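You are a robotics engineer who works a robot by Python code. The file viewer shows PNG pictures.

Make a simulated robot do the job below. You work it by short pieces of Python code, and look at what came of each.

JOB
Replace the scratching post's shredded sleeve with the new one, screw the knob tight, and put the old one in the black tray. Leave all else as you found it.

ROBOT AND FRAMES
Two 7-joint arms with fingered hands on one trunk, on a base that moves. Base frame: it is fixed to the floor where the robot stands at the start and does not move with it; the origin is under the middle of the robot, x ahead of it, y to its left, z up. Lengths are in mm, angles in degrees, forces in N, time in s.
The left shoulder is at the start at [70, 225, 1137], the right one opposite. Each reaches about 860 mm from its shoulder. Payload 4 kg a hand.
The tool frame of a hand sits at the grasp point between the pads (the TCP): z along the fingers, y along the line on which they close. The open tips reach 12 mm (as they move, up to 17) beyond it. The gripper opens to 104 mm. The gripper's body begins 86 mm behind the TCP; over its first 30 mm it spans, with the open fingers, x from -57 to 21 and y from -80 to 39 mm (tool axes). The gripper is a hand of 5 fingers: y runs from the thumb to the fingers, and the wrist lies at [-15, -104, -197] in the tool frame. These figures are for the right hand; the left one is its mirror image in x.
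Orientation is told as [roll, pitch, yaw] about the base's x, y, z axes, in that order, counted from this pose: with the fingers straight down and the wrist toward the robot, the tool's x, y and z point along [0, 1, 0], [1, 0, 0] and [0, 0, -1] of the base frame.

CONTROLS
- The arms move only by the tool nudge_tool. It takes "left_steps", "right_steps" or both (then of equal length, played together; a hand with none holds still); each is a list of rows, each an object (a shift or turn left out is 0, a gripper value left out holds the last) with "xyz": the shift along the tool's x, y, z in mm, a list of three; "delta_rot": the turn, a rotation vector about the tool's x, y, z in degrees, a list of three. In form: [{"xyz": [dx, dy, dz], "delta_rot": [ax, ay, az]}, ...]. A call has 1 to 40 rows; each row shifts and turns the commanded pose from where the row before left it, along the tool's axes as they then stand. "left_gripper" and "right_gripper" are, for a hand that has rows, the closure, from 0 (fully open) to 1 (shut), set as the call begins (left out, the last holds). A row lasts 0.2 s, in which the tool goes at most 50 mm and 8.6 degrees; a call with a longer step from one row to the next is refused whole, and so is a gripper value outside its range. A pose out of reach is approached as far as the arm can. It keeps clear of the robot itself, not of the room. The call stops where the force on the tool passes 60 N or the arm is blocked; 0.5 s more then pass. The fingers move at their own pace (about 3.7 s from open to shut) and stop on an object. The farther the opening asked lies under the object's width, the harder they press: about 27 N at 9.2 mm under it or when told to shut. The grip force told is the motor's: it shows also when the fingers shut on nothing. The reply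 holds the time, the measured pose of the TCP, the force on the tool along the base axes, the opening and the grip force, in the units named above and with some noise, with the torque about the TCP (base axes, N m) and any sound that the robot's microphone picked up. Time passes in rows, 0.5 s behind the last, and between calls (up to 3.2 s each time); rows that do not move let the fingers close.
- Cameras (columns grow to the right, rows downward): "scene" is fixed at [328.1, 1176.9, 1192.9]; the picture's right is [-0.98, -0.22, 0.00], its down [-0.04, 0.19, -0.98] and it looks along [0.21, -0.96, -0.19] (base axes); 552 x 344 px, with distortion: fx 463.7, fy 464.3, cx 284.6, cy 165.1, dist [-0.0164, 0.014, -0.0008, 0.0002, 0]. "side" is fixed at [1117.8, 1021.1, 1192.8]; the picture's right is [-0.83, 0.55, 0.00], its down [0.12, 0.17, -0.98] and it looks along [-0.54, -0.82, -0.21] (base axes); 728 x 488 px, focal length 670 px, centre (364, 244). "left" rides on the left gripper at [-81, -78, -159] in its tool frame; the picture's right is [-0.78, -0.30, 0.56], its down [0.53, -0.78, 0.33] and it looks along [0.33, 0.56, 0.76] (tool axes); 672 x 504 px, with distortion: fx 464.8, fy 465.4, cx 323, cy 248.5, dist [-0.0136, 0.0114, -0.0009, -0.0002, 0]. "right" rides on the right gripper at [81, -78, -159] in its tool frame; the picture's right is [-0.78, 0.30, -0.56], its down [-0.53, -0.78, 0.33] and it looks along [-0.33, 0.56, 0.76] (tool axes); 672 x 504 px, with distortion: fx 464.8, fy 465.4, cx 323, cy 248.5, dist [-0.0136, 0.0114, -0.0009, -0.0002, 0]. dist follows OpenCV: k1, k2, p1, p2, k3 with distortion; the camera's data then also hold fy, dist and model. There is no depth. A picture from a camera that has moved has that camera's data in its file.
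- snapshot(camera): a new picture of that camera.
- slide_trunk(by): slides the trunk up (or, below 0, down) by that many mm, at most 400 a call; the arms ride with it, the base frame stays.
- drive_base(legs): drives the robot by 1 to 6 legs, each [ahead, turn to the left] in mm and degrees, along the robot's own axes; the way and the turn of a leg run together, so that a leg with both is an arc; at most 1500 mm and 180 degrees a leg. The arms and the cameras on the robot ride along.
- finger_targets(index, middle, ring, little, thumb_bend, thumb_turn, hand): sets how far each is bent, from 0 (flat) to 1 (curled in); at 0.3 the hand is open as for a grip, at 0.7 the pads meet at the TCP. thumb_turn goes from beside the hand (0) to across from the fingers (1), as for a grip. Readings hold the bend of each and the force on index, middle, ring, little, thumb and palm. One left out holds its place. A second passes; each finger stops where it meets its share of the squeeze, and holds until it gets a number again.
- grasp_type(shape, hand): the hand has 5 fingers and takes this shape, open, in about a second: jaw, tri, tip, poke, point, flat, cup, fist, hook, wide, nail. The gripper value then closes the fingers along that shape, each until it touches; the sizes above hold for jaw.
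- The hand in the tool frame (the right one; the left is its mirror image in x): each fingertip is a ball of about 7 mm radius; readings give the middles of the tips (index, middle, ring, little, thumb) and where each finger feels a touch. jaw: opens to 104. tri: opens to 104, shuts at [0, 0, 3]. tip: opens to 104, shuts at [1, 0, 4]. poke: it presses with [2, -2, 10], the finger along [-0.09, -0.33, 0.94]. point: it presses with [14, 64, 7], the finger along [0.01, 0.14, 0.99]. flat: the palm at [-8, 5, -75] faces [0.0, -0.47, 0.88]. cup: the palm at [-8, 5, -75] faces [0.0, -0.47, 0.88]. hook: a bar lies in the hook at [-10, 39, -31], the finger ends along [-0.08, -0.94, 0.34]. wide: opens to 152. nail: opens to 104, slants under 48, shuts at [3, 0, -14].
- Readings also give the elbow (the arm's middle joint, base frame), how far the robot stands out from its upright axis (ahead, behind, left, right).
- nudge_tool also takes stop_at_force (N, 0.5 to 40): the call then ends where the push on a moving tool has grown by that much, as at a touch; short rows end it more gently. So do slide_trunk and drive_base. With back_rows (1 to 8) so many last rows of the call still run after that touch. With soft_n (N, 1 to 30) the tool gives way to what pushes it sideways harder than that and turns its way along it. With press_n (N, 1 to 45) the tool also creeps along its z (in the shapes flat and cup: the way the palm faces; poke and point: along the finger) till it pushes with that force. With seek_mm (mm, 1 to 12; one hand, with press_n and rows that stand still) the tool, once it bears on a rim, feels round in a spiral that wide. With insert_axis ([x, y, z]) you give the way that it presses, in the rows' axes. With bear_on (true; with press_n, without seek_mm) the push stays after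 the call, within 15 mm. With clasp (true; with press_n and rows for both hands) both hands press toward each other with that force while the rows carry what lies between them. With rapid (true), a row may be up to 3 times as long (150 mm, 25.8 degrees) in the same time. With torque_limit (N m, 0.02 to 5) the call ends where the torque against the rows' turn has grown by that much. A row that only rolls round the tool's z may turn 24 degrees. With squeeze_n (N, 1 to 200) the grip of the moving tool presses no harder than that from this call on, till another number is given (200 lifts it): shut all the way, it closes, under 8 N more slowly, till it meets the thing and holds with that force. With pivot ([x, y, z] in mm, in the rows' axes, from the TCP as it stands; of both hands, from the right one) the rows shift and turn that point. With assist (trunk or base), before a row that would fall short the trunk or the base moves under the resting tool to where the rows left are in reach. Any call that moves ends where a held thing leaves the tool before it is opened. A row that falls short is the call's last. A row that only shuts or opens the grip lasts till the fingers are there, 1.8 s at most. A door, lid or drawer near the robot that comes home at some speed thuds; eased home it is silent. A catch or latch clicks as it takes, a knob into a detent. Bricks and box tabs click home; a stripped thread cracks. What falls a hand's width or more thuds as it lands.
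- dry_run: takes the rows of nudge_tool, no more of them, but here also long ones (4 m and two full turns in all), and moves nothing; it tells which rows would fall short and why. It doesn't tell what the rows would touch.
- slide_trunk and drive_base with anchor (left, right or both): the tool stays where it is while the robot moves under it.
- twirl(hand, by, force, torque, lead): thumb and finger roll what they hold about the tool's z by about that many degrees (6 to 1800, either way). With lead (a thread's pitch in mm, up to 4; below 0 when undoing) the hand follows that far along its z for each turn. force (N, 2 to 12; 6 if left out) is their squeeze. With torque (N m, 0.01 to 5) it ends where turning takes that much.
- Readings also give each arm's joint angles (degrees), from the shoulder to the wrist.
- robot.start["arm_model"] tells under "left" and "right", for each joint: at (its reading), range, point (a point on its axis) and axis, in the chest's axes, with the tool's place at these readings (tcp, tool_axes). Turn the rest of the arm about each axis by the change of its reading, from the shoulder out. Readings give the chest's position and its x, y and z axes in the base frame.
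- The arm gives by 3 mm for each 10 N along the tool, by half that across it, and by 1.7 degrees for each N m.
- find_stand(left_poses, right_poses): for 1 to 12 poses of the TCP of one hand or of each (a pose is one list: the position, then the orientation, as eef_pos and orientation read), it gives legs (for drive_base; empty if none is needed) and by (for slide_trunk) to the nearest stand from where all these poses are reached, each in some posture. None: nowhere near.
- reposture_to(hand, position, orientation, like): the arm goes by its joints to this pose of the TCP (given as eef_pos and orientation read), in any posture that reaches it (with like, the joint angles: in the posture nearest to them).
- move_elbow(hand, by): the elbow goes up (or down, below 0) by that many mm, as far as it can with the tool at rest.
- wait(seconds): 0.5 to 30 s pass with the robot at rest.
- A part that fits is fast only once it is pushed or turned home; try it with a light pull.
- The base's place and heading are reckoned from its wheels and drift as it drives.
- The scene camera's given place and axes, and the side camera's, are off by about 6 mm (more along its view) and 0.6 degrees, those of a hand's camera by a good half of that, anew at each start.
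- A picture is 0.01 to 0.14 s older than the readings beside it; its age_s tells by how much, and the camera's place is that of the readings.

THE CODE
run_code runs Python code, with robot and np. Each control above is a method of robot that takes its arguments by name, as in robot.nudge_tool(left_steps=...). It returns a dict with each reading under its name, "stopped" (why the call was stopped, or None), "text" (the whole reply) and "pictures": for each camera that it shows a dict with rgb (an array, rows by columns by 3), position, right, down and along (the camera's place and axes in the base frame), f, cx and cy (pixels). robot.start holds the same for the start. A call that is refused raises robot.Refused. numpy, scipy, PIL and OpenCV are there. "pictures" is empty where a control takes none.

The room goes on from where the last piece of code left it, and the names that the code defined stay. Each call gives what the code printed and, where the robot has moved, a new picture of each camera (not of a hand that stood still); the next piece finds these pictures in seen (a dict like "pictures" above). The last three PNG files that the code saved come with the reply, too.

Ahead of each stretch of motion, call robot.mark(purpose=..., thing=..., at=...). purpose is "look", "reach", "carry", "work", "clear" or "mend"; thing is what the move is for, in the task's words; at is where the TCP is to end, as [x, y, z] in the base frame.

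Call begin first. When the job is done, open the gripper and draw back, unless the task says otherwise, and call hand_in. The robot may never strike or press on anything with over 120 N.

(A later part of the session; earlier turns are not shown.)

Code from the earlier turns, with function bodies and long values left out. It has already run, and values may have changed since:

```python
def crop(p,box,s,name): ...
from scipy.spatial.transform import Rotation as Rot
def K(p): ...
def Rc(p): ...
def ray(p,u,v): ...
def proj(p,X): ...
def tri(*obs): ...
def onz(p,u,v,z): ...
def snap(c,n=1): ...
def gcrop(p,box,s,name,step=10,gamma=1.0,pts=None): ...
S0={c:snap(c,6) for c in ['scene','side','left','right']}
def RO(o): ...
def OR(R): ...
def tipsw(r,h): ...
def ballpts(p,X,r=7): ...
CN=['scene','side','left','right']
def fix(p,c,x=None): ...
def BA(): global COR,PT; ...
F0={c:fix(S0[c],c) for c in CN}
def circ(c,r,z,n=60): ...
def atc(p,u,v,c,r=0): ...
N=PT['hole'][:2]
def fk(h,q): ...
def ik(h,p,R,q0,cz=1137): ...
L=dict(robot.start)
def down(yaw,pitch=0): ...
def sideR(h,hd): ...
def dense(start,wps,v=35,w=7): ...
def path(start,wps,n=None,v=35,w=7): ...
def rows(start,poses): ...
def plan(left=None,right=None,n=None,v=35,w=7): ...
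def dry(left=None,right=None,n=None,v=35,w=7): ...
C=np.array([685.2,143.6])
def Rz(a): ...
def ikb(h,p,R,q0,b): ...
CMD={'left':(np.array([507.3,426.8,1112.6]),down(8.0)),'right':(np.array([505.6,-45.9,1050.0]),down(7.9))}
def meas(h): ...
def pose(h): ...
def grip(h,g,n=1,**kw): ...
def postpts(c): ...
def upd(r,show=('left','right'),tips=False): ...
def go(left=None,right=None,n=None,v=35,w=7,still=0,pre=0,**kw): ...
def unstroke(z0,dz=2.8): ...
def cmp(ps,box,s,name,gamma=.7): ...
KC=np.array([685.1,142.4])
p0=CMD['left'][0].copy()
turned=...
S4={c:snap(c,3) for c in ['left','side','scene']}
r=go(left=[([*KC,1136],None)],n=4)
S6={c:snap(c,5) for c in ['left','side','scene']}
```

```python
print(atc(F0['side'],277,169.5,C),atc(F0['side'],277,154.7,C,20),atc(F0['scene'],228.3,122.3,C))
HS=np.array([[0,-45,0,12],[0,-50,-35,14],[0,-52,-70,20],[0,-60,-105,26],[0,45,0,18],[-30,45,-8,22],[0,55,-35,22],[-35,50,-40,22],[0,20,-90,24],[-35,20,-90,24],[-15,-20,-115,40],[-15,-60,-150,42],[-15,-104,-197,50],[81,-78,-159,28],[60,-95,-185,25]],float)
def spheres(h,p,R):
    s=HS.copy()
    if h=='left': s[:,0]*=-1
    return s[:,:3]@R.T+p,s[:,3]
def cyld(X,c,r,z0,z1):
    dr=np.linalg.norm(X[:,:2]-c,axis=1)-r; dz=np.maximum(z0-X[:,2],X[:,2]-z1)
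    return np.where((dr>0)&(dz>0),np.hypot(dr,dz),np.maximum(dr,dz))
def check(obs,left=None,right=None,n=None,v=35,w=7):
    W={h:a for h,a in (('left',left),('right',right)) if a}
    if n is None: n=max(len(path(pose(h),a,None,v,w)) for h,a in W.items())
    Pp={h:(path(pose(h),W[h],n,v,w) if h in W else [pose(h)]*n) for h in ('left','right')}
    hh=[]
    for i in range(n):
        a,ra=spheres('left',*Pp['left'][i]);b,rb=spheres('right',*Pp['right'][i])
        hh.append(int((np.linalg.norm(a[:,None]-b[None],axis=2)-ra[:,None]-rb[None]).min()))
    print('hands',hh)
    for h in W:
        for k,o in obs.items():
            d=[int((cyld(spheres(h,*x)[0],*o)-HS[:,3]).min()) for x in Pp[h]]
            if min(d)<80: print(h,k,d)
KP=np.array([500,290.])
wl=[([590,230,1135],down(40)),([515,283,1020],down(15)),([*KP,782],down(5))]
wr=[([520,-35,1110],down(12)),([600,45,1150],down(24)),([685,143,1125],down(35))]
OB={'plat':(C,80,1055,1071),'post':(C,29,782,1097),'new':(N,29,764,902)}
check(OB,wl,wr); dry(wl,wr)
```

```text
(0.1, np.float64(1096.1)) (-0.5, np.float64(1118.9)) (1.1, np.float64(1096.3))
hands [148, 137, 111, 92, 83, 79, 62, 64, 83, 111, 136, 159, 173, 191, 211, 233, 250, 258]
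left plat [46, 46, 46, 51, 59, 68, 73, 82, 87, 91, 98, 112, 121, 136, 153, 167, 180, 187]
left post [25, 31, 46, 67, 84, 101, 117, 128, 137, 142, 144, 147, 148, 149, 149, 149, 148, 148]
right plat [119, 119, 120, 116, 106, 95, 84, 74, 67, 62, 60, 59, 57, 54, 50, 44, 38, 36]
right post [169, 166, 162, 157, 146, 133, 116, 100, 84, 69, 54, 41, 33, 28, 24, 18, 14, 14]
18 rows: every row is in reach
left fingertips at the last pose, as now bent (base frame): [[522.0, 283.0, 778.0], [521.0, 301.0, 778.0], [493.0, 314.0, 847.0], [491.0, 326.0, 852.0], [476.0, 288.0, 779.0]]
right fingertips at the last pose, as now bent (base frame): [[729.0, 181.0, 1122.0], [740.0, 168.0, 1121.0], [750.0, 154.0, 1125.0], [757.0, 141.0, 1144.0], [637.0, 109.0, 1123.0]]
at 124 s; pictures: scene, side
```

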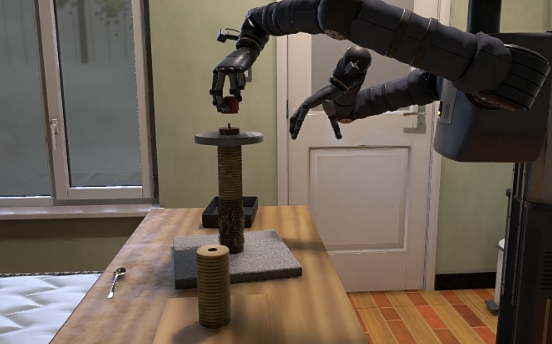

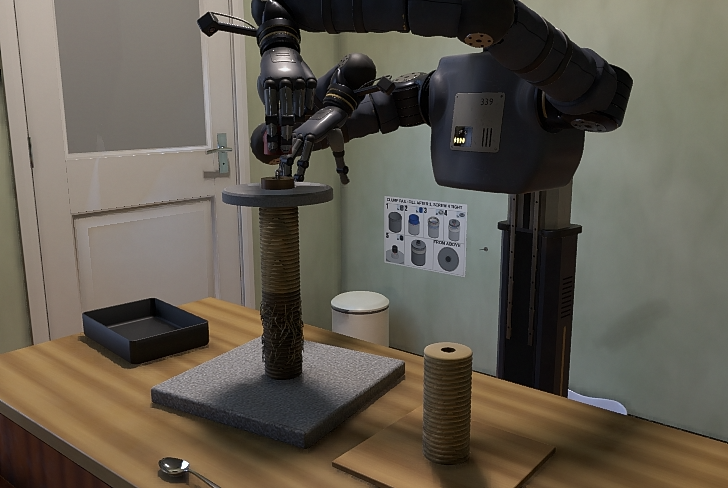

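```python
upd(robot.grasp_type(shape='tri',hand='right'),['right'])
r=go(wl,wr,n=20,right_gripper=0.33)
r=go(left=[([*KP,768],None)],n=7,stop_at_force=2.5)
S7={c:snap(c,4) for c in CN}
p=fix(S7['right'],'right')
gcrop(p,(0,150,472,504),2.5,'a.png',gamma=.8,pts=np.vstack([proj(p,postpts(C)),proj(p,[*C,1096.2]),ballpts(p,tipsw(r,'right')[[0,1,4]])]),step=20)
gcrop(S7['side'],(380,300,500,420),7,'b.png',gamma=.7)
gcrop(S7['scene'],(260,230,350,320),10,'c.png',gamma=.7)
```

```text
t 125.0 stopped: None chest z 1197.9
right [506.3, -45.7, 1049.1] [0.0, 0.0, 7.8] F [-0.6, -0.6, -0.1] T [0.0, 0.03, 0.03] w 102.3 g 0.0 ff [0.0, 0.1, 0.0, 0.1, 0.0, 0.1]
    q [68.3, 35.1, -55.9, 136.3, 51.2, -115.2, 77.6] tips [[9.3, 58.3, 3.4], [-9.8, 59.8, 3.6], [-25.3, -7.3, -51.5], [-37.2, -9.1, -55.9], [-0.5, -58.6, 2.2]]
t 129.5 stopped: None chest z 1197.6
   left_touch [[-6.5, 19.4, 2.0], [7.5, 19.5, 2.6], None, None, [1.0, -18.5, 3.3]]
left [501.3, 290.3, 780.2] [-0.1, 0.2, 4.9] F [-0.3, 0.7, -1.1] T [-0.01, 0.02, 0.02] w 29.6 g 23.0 ff [12.9, 13.6, 0.1, 0.1, 22.3, 0.1]
    q [78.9, 54.6, -121.4, 117.0, 18.0, -53.0, 95.2] tips [[-7.9, 22.2, 4.5], [8.5, 22.2, 3.1], [25.3, -3.6, -65.4], [36.7, -4.4, -69.6], [1.1, -22.6, 3.4]]
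right [685.6, 144.2, 1123.5] [-0.1, 0.3, 34.8] F [0.0, 0.7, -0.1] T [-0.01, -0.02, 0.0] w 70.8 g 0.1 ff [0.0, 0.0, 0.0, 0.0, 0.0, 0.0]
    q [92.1, 9.5, -70.0, 73.6, 64.7, -80.0, 34.8] tips [[8.7, 41.5, 3.8], [-8.8, 42.2, 4.2], [-25.3, -7.0, -55.4], [-37.4, -8.0, -61.7], [0.2, -43.6, 3.7]]
   err left [ 1.3  0.3 -1.8] [-0.1  0.2 -0.1]
   err right [ 0.6  1.2 -1.5] [-0.3  0.2 -0.2]
t 131.2 stopped: stopped in row 6 (left hand): the force on the tool changed by as much as was asked; the commanded pose now lies on the row's line, as far along as the tool got chest z 1197.6
   left_touch [[-6.1, 17.9, 3.2], [7.3, 19.1, 2.6], None, None, [0.6, -18.6, 3.2]]
   stopped in row 6 (left hand) the force on the tool changed by as much as was asked; the commanded pose now lies on the row's line, as far along as the tool got
left [499.5, 290.5, 774.6] [-0.1, 0.1, 4.9] F [0.5, 0.4, 0.0] T [-0.04, -0.01, 0.03] w 30.1 g 23.5 ff [13.0, 13.7, 0.0, 0.0, 22.4, 0.0]
    q [77.8, 54.7, -121.1, 116.5, 17.0, -52.7, 95.5] tips [[-7.9, 22.2, 4.5], [8.5, 22.2, 3.1], [25.3, -3.6, -65.4], [36.7, -4.4, -69.6], [0.6, -23.7, 3.3]]
at 131 s; pictures: scene, right, left, side, a.png, b.png, c.png
```

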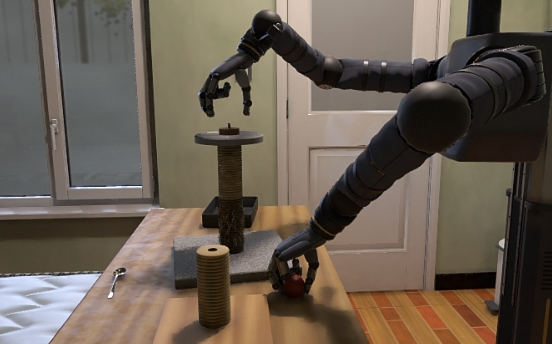

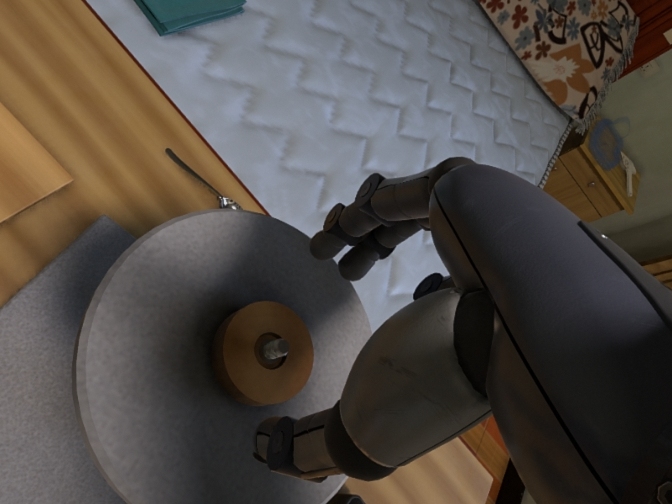

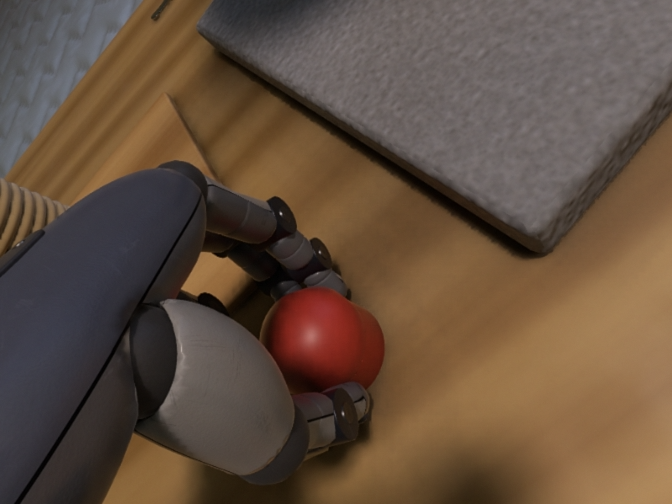

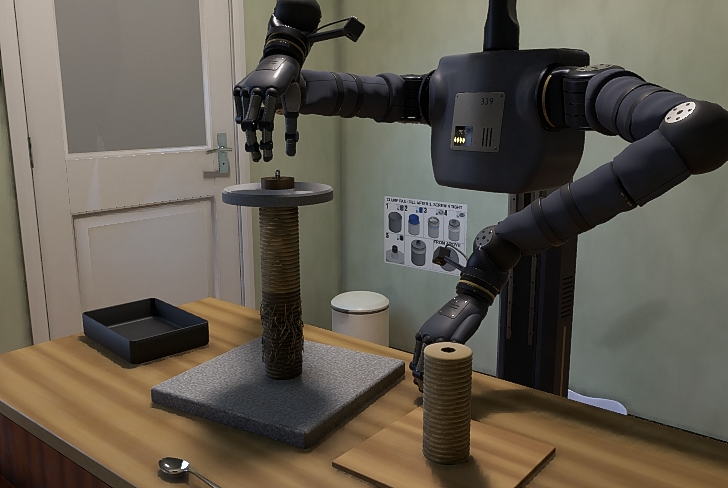

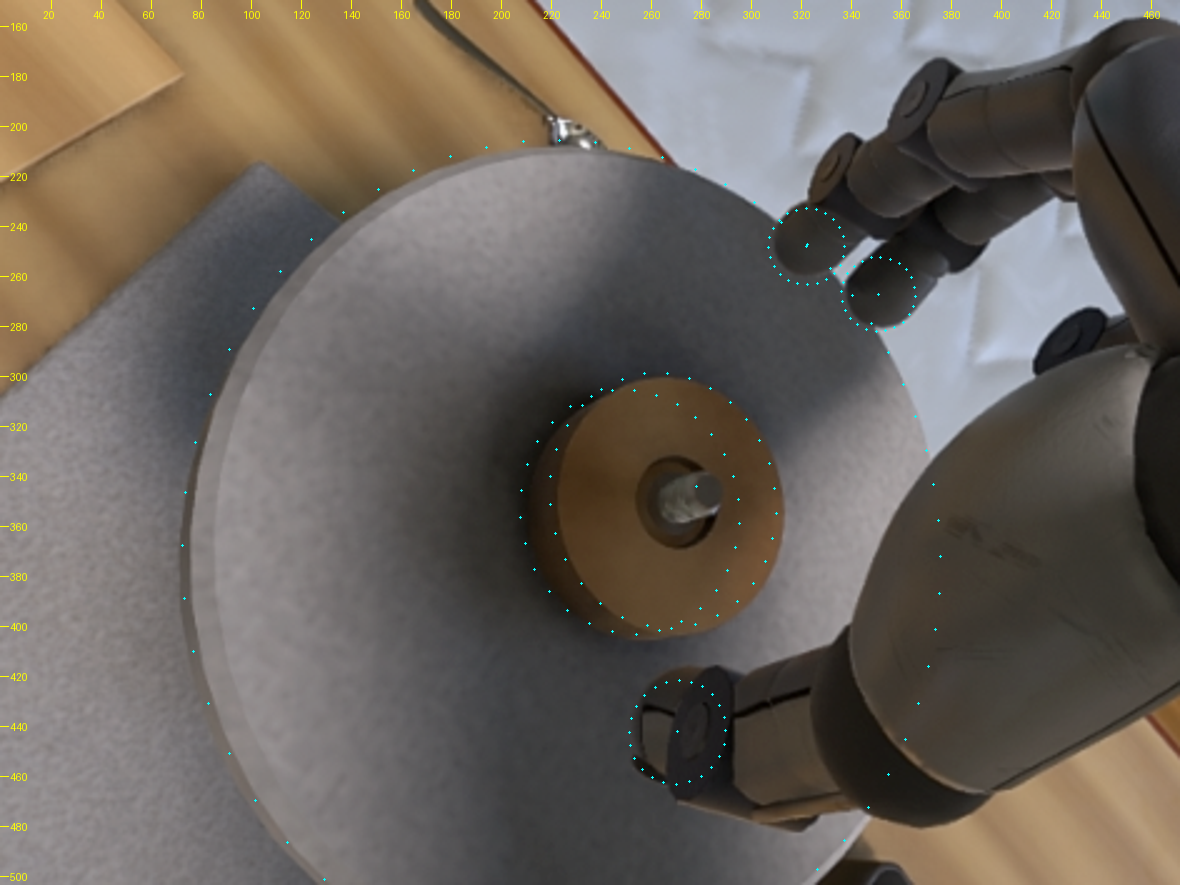

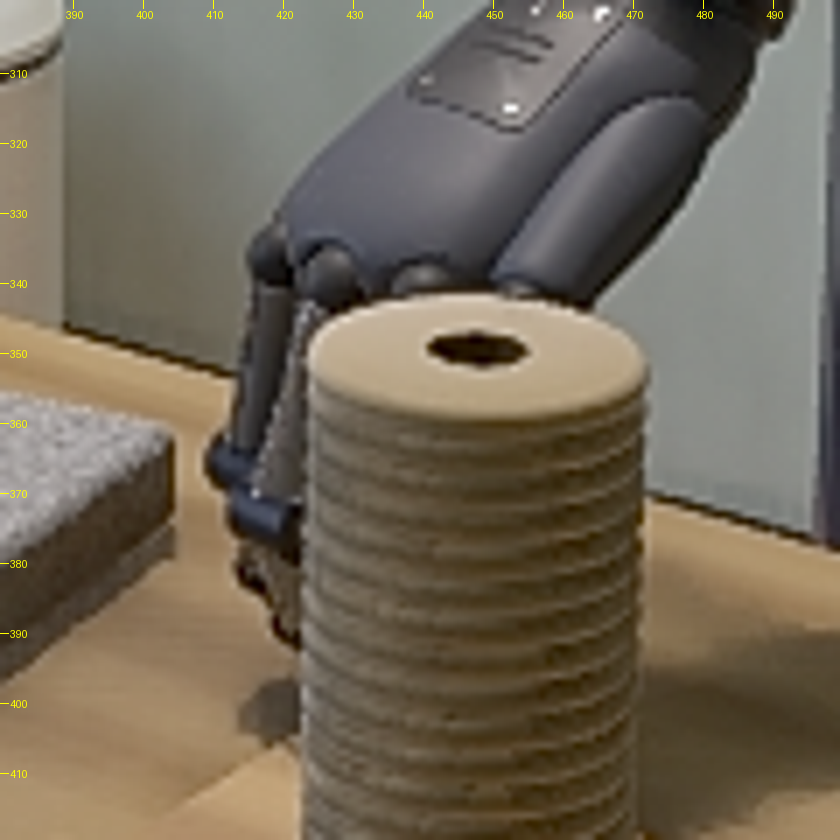

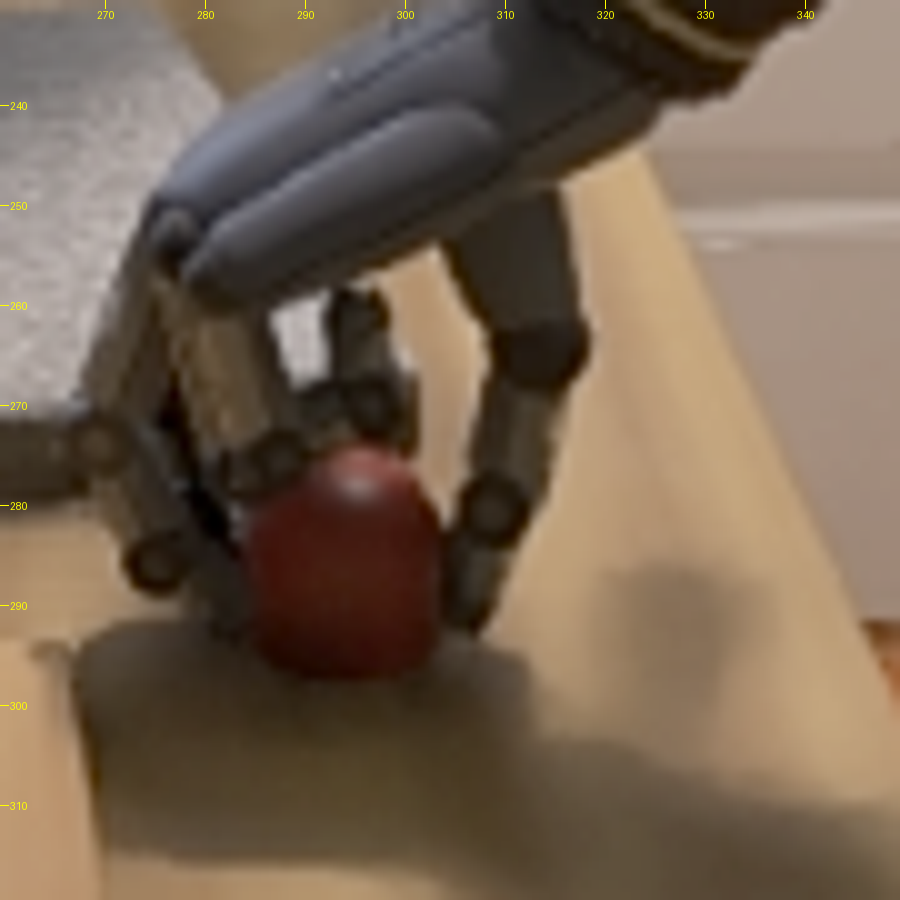

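```python
p=fix(S7['right'],'right')
print(onz(p,282.5,346.5,1096.5),onz(p,268,351.5,1085.5),onz(p,270.3,350.3,1085.5),L['right_eef_pos'],L['right_orientation'])
KPOSE=(np.array([500.2,290.4,774.3]),down(5)); CMD['left']=KPOSE
def zdir(hd): return np.array([np.cos(np.radians(hd)),np.sin(np.radians(hd)),0])
HL=-45
pre=np.r_[C,1012]-70*zdir(HL)
wl=[([500,290,835],down(5)),([560,265,965],sideR('left',HL)@Rot.from_euler('y',20,degrees=True).as_matrix()),(pre,sideR('left',HL))]
print(OR(wl[1][1]),wl[1][1][:,2])
OB['knob']=(KP,20,757,797); OB['base']=(C,150,757,782)
check(OB,wl)
dry(wl+[(np.r_[C,1012],None),(np.r_[C,1215],None)])
```

```text
[ 686.5  141.7 1096.5] [ 684.7  142.  1085.5] [ 686.   141.9 1085.5] [685.2, 142.2, 1124.9] [-0.1, 0.1, 34.8]
[-70.   0.  45.] [ 0.66446302 -0.66446302 -0.34202014]
hands [255, 241, 227, 224, 224, 227, 225, 223, 222, 223, 223, 224, 224, 212, 195, 163, 133, 111, 101]
left plat [185, 173, 163, 163, 163, 165, 163, 160, 157, 154, 150, 142, 132, 121, 104, 75, 47, 30, 25]
left post [148, 148, 150, 155, 160, 160, 159, 158, 156, 153, 150, 146, 141, 135, 124, 96, 66, 45, 36]
left new [84, 84, 83, 80, 78, 77, 76, 75, 75, 74, 74, 75, 77, 80, 86, 103, 123, 135, 142]
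left knob [7, 10, 32, 49, 63, 73, 81, 88, 94, 100, 105, 111, 119, 128, 142, 149, 155, 158, 158]
left base [38, 45, 63, 78, 91, 102, 112, 120, 126, 128, 130, 132, 135, 139, 146, 154, 163, 169, 171]
27 rows: every row is in reach
left fingertips at the last pose, as now bent (base frame): [[702.0, 156.0, 1224.0], [702.0, 157.0, 1207.0], [635.0, 186.0, 1191.0], [631.0, 189.0, 1179.0], [669.0, 124.0, 1215.0]]
at 131 s; pictures: scene, side
```

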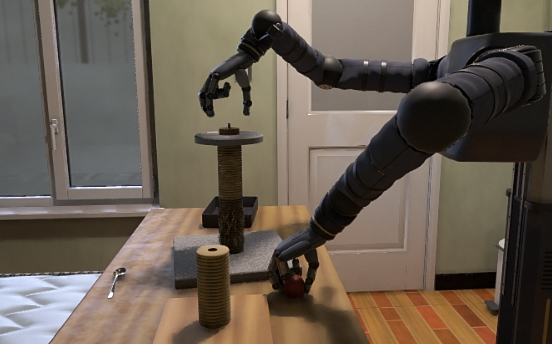

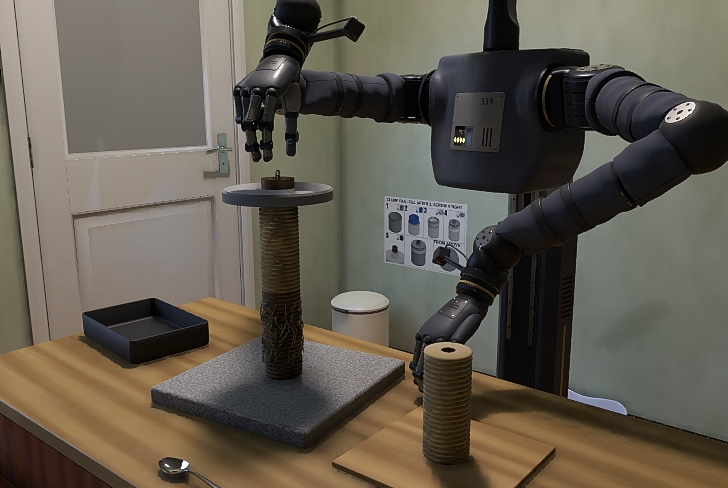

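```python
robot.mark(purpose='clear',thing='knob',at=[500,290,835])
r=grip('left',0.5)
robot.mark(purpose='reach',thing='platform and upper sleeve',at=[685,143,1085])
PC=np.array([684.6,142.7])
r=go(wl,[([*PC,1085.0],None)],left_gripper=0.12)
S8={c:snap(c,4) for c in CN}
p=fix(S8['side'],'side')
gcrop(p,(215,120,345,230),8,'a.png',gamma=.7,pts=ballpts(p,tipsw(r,'right')[[0,1,4]]))
```

```text
t 132.7 stopped: None chest z 1197.6
   left_mean force [-0.21, 0.01, 0.16]
left [499.5, 290.6, 774.5] [-0.1, 0.2, 4.9] F [0.1, 0.8, -0.2] T [-0.04, 0.01, 0.01] w 52.3 g 0.0 ff [0.1, 0.0, 0.0, 0.1, 0.1, 0.1]
    q [77.8, 54.6, -121.1, 116.5, 17.0, -52.7, 95.5] tips [[-9.0, 33.0, 3.3], [8.6, 32.2, 4.3], [25.0, -6.7, -55.8], [36.7, -7.9, -62.8], [-0.4, -33.9, 3.2]]
t 137.0 stopped: None chest z 1197.4
left [634.9, 193.6, 1013.0] [-90.1, -0.3, 45.0] F [0.5, 0.4, 0.1] T [-0.02, 0.0, 0.0] w 89.8 g 0.0 ff [0.0, 0.0, 0.0, 0.0, 0.0, 0.1]
    q [22.2, 41.7, -45.0, 115.7, -33.0, -35.4, 165.5] tips [[-9.6, 52.4, 3.6], [7.9, 52.4, 3.7], [24.8, -6.7, -55.2], [37.1, -9.4, -61.7], [-0.5, -54.1, 3.0]]
right [685.5, 141.6, 1086.0] [-0.1, 0.1, 34.8] F [0.2, -0.3, -0.4] T [0.03, 0.03, 0.01] w 70.8 g 0.1 ff [0.0, 0.1, 0.0, 0.0, 0.0, 0.1]
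    q [88.2, 10.7, -71.6, 76.1, 61.8, -77.3, 36.3] tips [[8.7, 41.5, 3.8], [-8.8, 42.2, 4.2], [-25.3, -7.0, -55.4], [-37.4, -8.0, -61.7], [0.2, -43.6, 3.7]]
   err left [-0.8  0.5  1. ] [ 0.1 -0.3 -0. ]
   err right [ 0.9 -1.1  1. ] [-0.1  0.  -0.2]
at 137 s; pictures: scene, right, left, side, a.png
```

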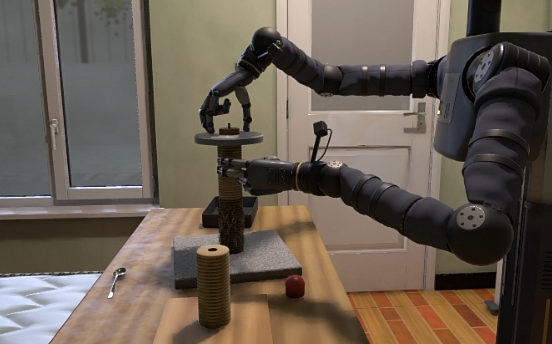

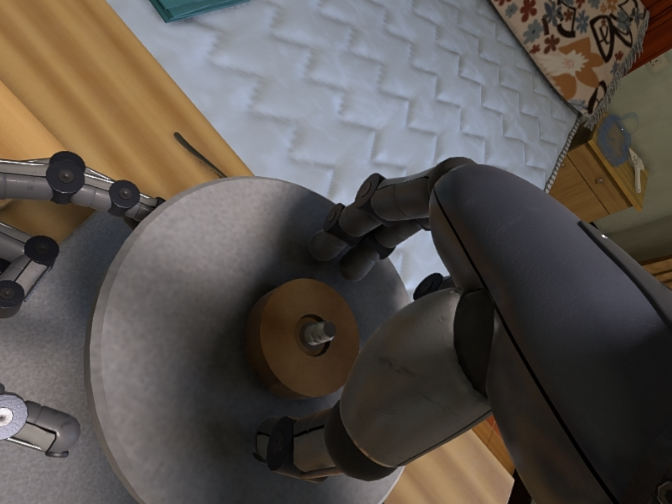

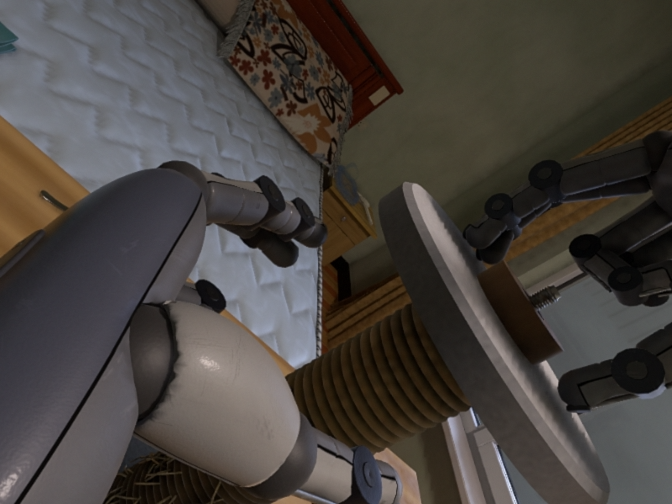

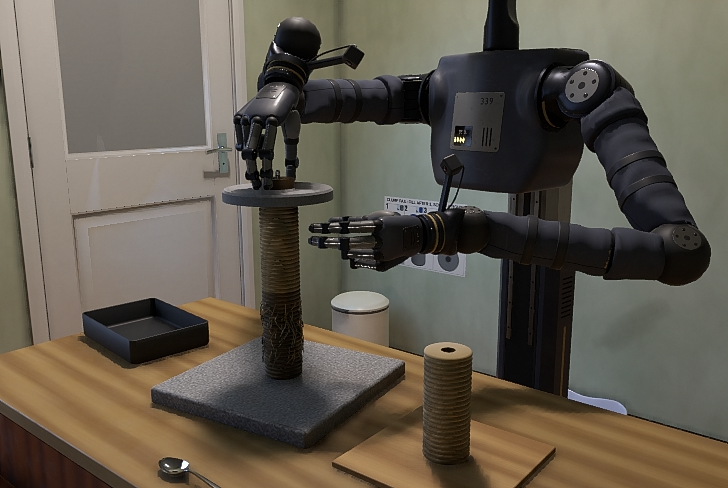

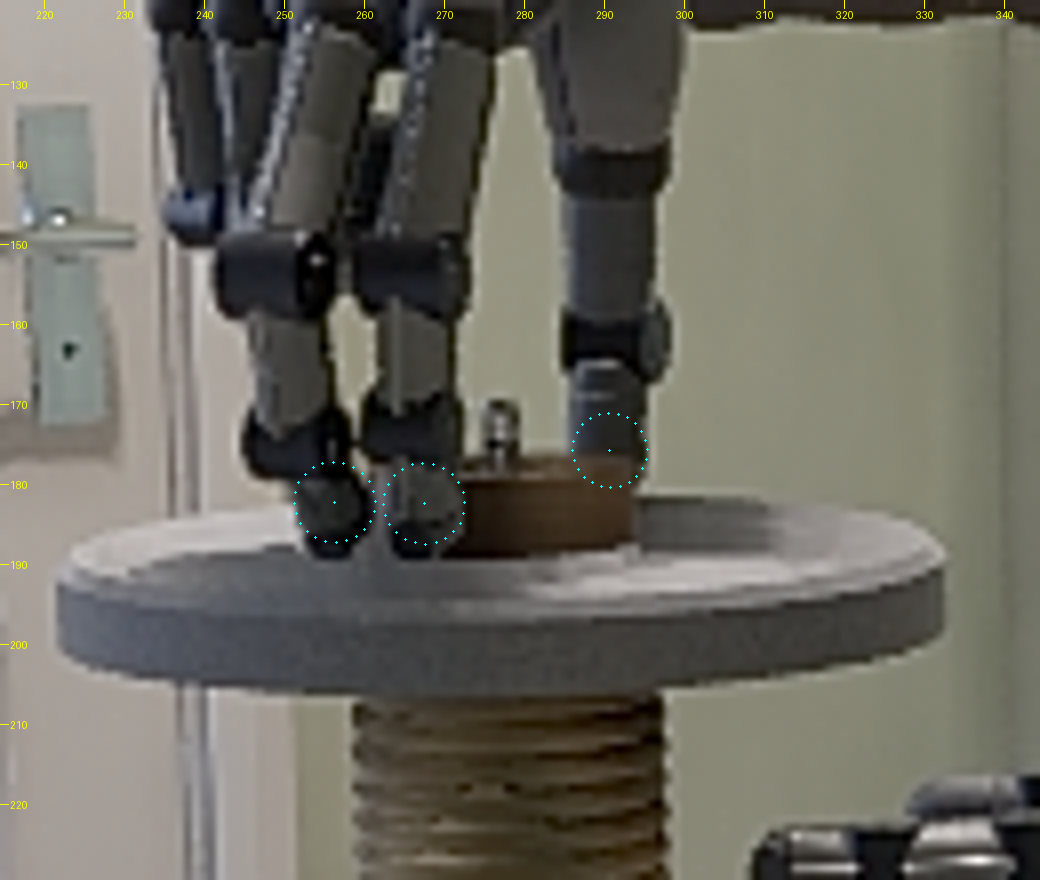

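```python
r=grip('right',0.72,n=3)
robot.mark(purpose='carry',thing='platform',at=[625,-160,788])
r=go(right=[([*PC,1146.0],None)],v=12,still=2)
S9={c:snap(c,4) for c in CN}
gcrop(S9['side'],(205,90,345,220),8,'a.png',gamma=.7)
```

```text
t 138.9 stopped: None chest z 1197.3
   right_mean force [0.21, 0.08, 0.05]
   right_touch [[8.4, 20.9, 3.7], [-8.2, 20.6, 4.1], None, None, [1.6, -25.1, 3.7]]
right [685.7, 141.3, 1086.2] [-0.1, 0.0, 34.8] F [0.2, 0.7, 0.0] T [0.03, -0.06, 0.01] w 33.1 g 14.4 ff [9.7, 8.7, 0.0, 0.0, 17.5, 0.0]
    q [88.2, 10.8, -71.6, 76.1, 61.8, -77.2, 36.4] tips [[9.7, 25.5, 4.1], [-9.2, 24.2, 4.3], [-25.6, -7.1, -63.9], [-37.3, -5.3, -69.2], [0.3, -28.4, 3.5]]
t 141.2 stopped: None chest z 1197.3
   right_mean force [-0.1, 0.1, -1.74]
   right_touch [[8.3, 20.7, 3.9], [-7.0, 20.0, 3.4], None, None, [0.2, -24.7, 2.8]]
right [683.5, 140.7, 1146.7] [-0.1, 0.1, 34.8] F [0.3, -1.7, -1.8] T [-0.02, 0.03, -0.02] w 35.7 g 20.5 ff [8.7, 8.5, 0.0, 0.0, 17.0, 0.1]
    q [93.6, 8.8, -68.0, 72.2, 65.3, -82.1, 33.7] tips [[8.5, 25.4, 3.0], [-9.2, 24.2, 4.3], [-25.3, -5.3, -64.7], [-37.3, -5.0, -70.1], [-1.3, -30.4, 3.3]]
   err right [-1.1 -2.   0.7] [-0.1  0.  -0.2]
at 141 s; pictures: scene, right, side, a.png
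```

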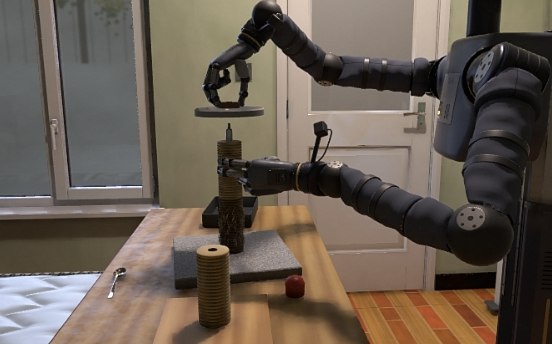

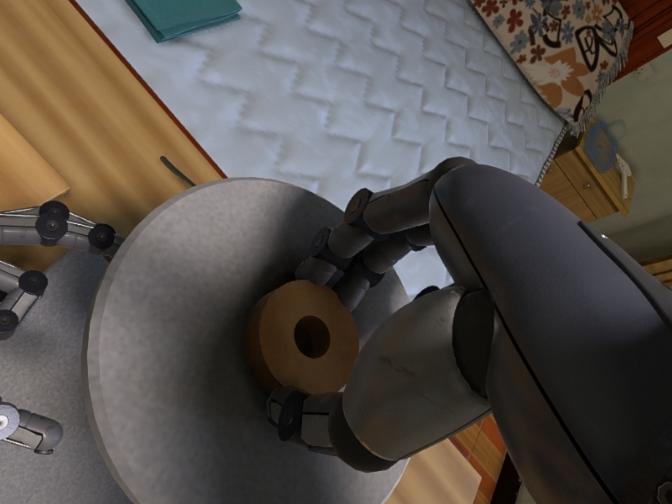

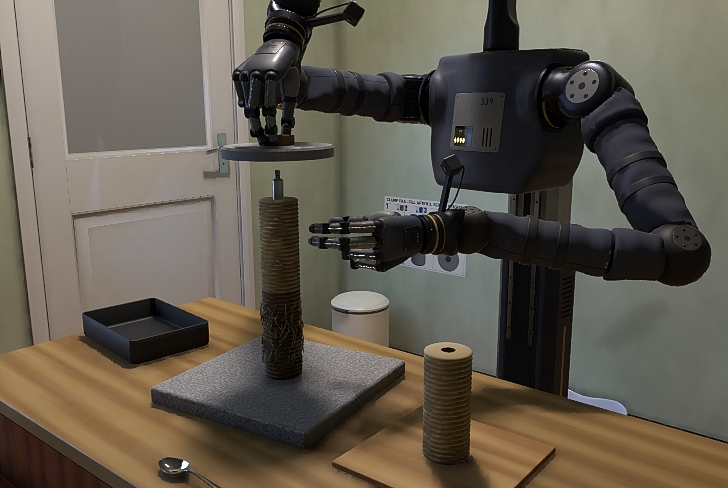

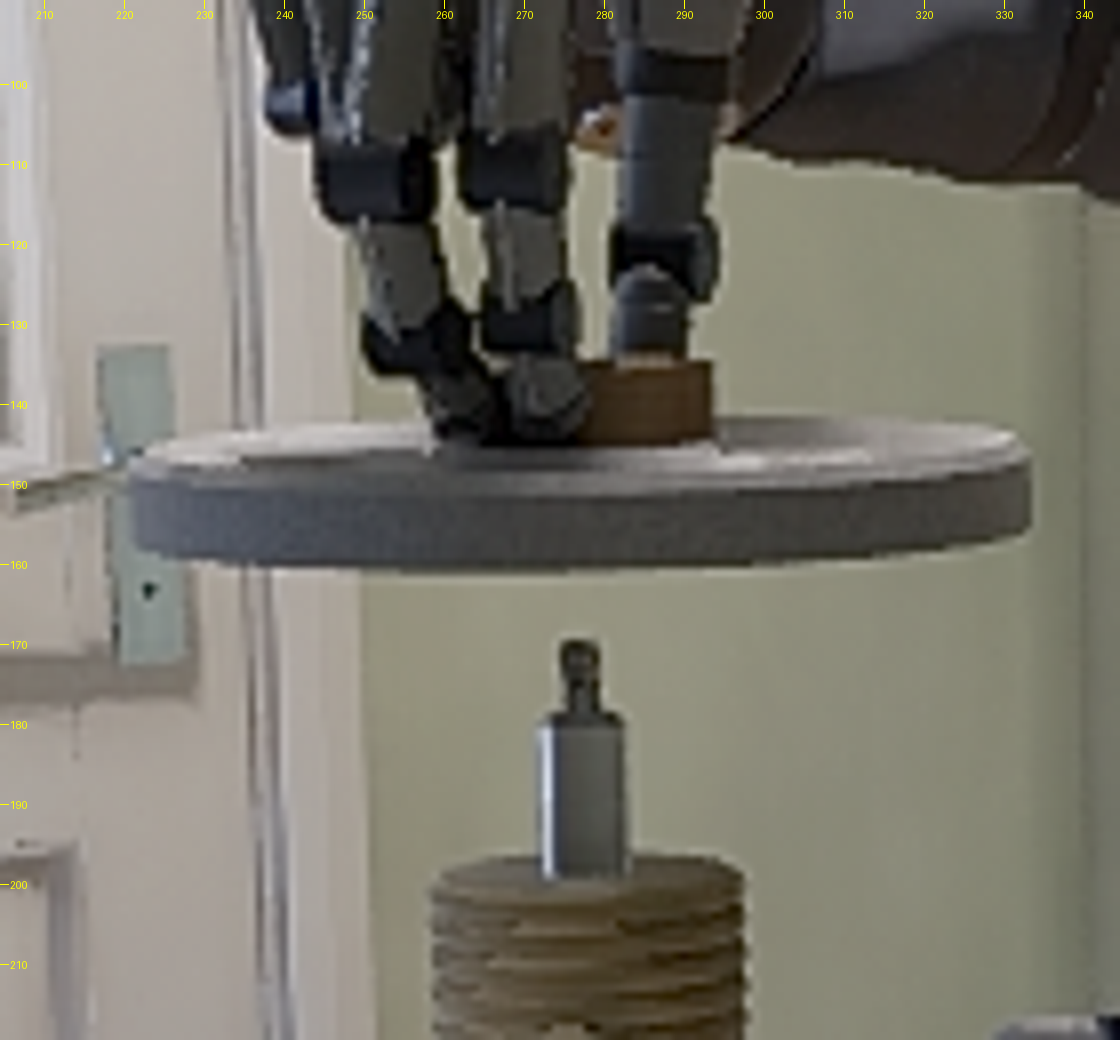

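```python
def rodpts(c): return np.vstack([circ(c,8,1082,16),circ(c,3.5,1096.3,10),circ(c,8,1055.5,16)])
p=fix(S9['left'],'left')
print(p['position'],L['left_eef_pos'],L['left_orientation'],CMD['left'][0])
gcrop(p,(270,240,600,480),4,'a.png',gamma=.6,pts=proj(p,np.vstack([rodpts(C),circ(C,28.5,1053),circ(C,28.5,1000)])))
gcrop(p,(470,270,580,350),12,'b.png',gamma=.6)
```

```text
[ 472.6970147   250.43274183 1095.35155989] [634.7, 193.5, 1013.0] [-90.1, -0.2, 45.0] [ 635.70252532  193.09747468 1012.        ]
at 141 s; pictures: a.png, b.png
```

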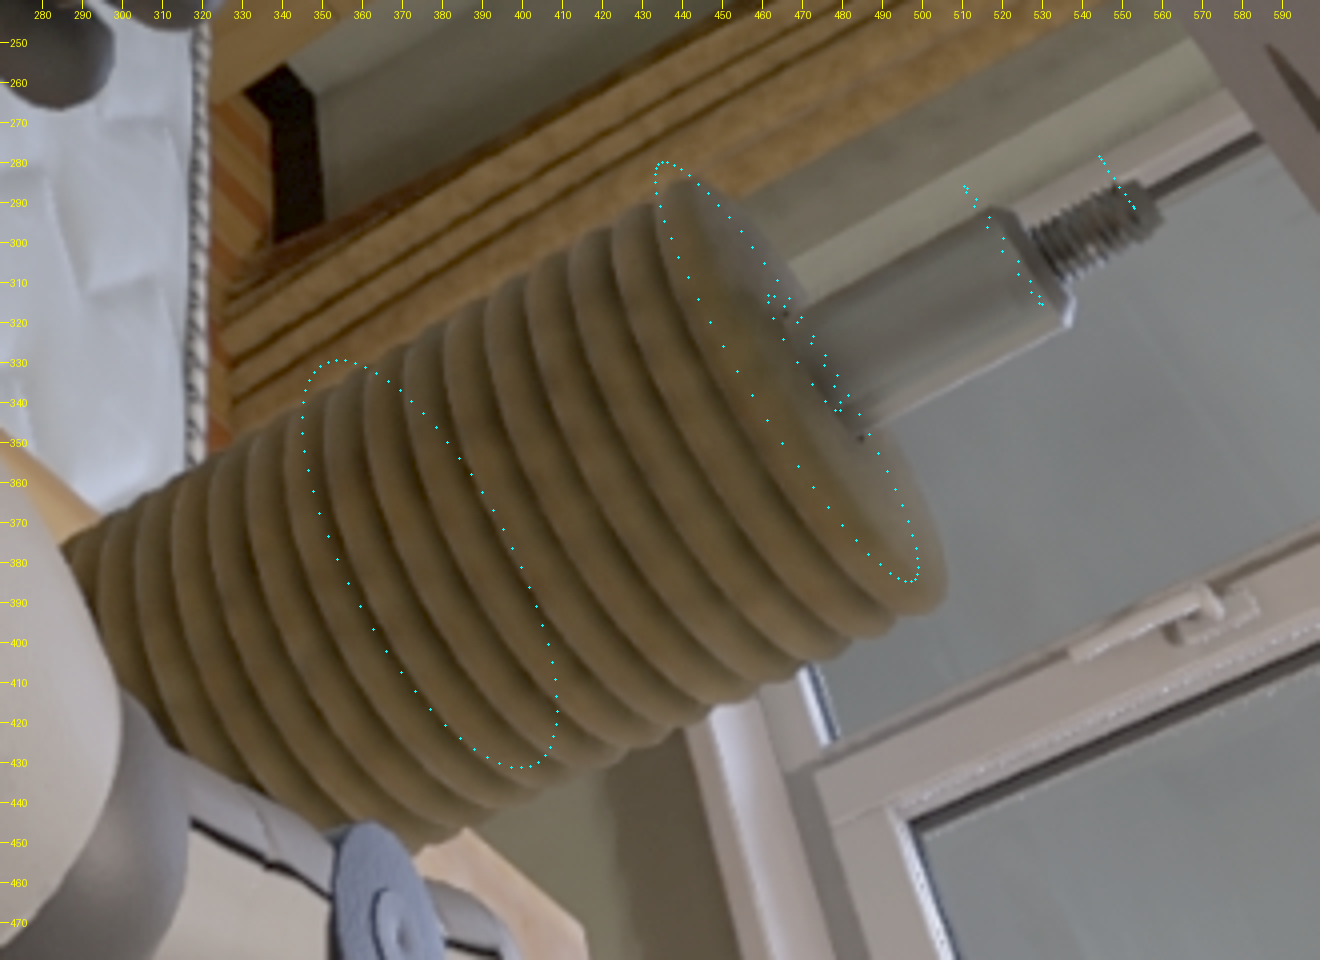

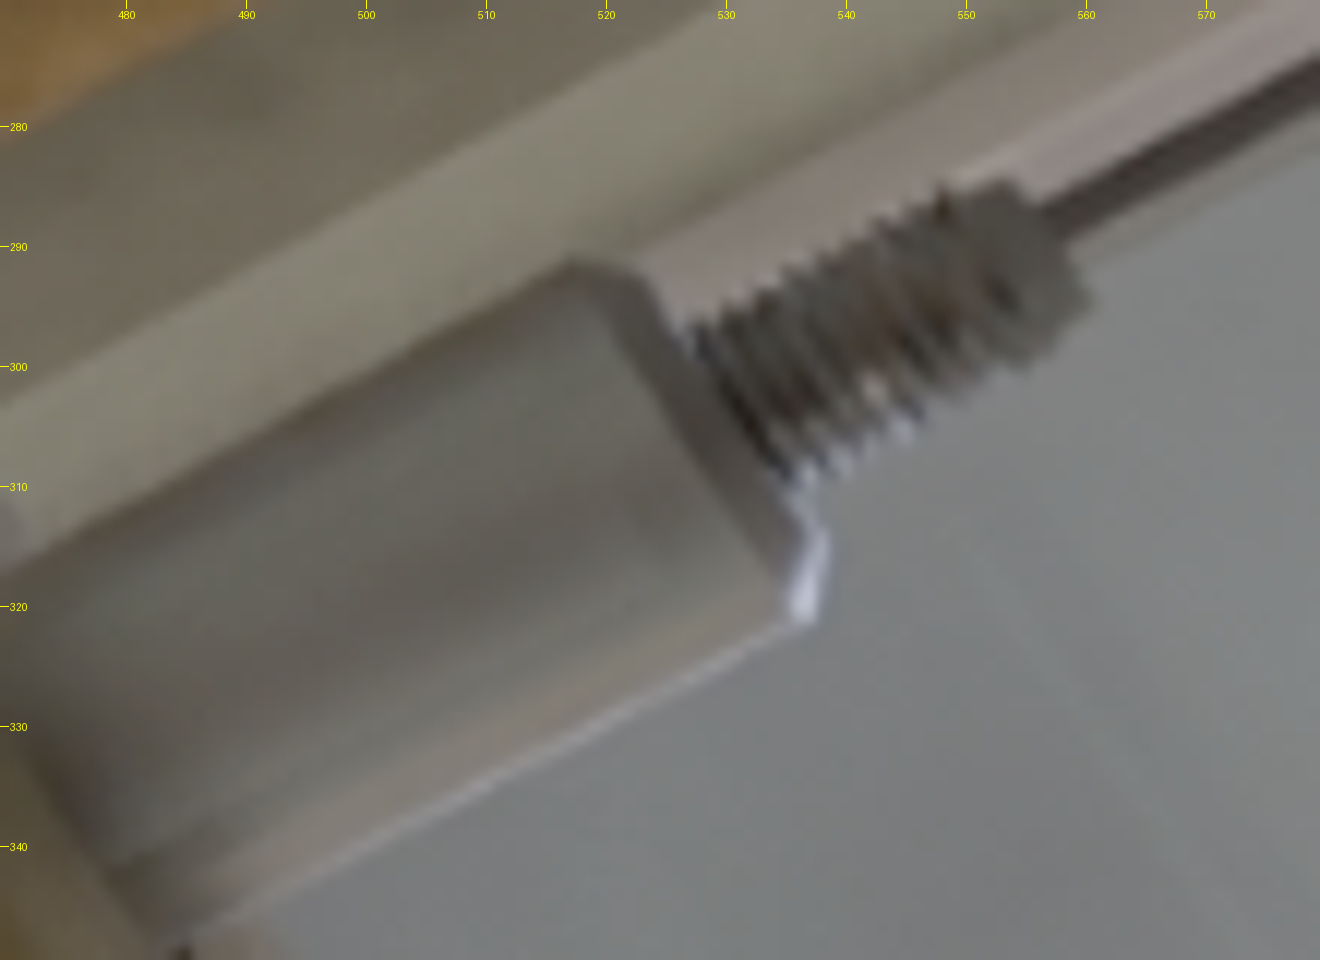

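```python
CL=np.array([685.0,141.5]); RS=sideR('left',HL)
GU=np.r_[CL,1012]-2.5*RS[:,2]+0.5*RS[:,1]
PP=np.array([625,-160.])
wr=[([660,30,1140],down(27)),([632,-120,1020],down(15)),([*PP,860],down(10)),([*PP,797],down(10))]
OB={'post':(C,29,782,1097),'new':(N,29,764,902),'knob':(KP,20,757,797)}
check(OB,[(GU,None)],wr)
r=go([(GU,None)],wr)
S10={c:snap(c,3) for c in CN}
gcrop(S10['side'],(70,230,330,380),5,'a.png',gamma=.7)
```

```text
hands [122, 131, 144, 150, 160, 168, 177, 187, 199, 211, 218, 217, 210, 204, 200, 198, 201, 203]
left post [34, 32, 28, 25, 22, 18, 15, 12, 9, 7, 4, 2, 0, -1, -3, -4, -5, -6]
right post [31, 30, 34, 51, 77, 102, 127, 149, 172, 193, 208, 214, 219, 223, 224, 224, 224, 224]
t 145.3 stopped: None chest z 1197.8
   right_touch [[9.0, 20.9, 4.1], [-6.8, 19.0, 3.8], None, None, [1.7, -24.7, 3.2]]
left [682.3, 141.7, 1013.0] [-90.1, -0.1, 44.9] F [0.5, -0.4, -0.5] T [0.0, 0.02, 0.01] w 89.8 g 0.1 ff [0.0, 0.0, 0.0, 0.1, 0.1, 0.1]
    q [22.3, 23.9, -38.7, 106.6, -27.1, -32.5, 146.4] tips [[-9.6, 52.4, 3.6], [7.9, 52.4, 3.7], [24.8, -6.7, -55.2], [37.1, -9.4, -61.7], [-0.5, -54.1, 3.0]]
right [622.8, -160.1, 797.4] [-0.3, 0.4, 9.9] F [0.1, 0.2, -1.9] T [0.03, 0.01, 0.01] w 35.0 g 16.9 ff [9.2, 7.3, 0.0, 0.1, 16.4, 0.1]
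    q [51.4, 55.8, -78.6, 107.7, 29.3, -56.9, 64.6] tips [[8.5, 25.4, 3.0], [-9.2, 24.2, 4.3], [-25.3, -5.3, -64.7], [-37.3, -5.0, -70.1], [0.8, -29.4, 3.0]]
   err left [-1.3 -1.9  1. ] [-0.  -0.1 -0.1]
   err right [-2.2 -0.1  0.4] [-0.4  0.3 -0.1]
at 145 s; pictures: scene, right, left, side, a.png
```

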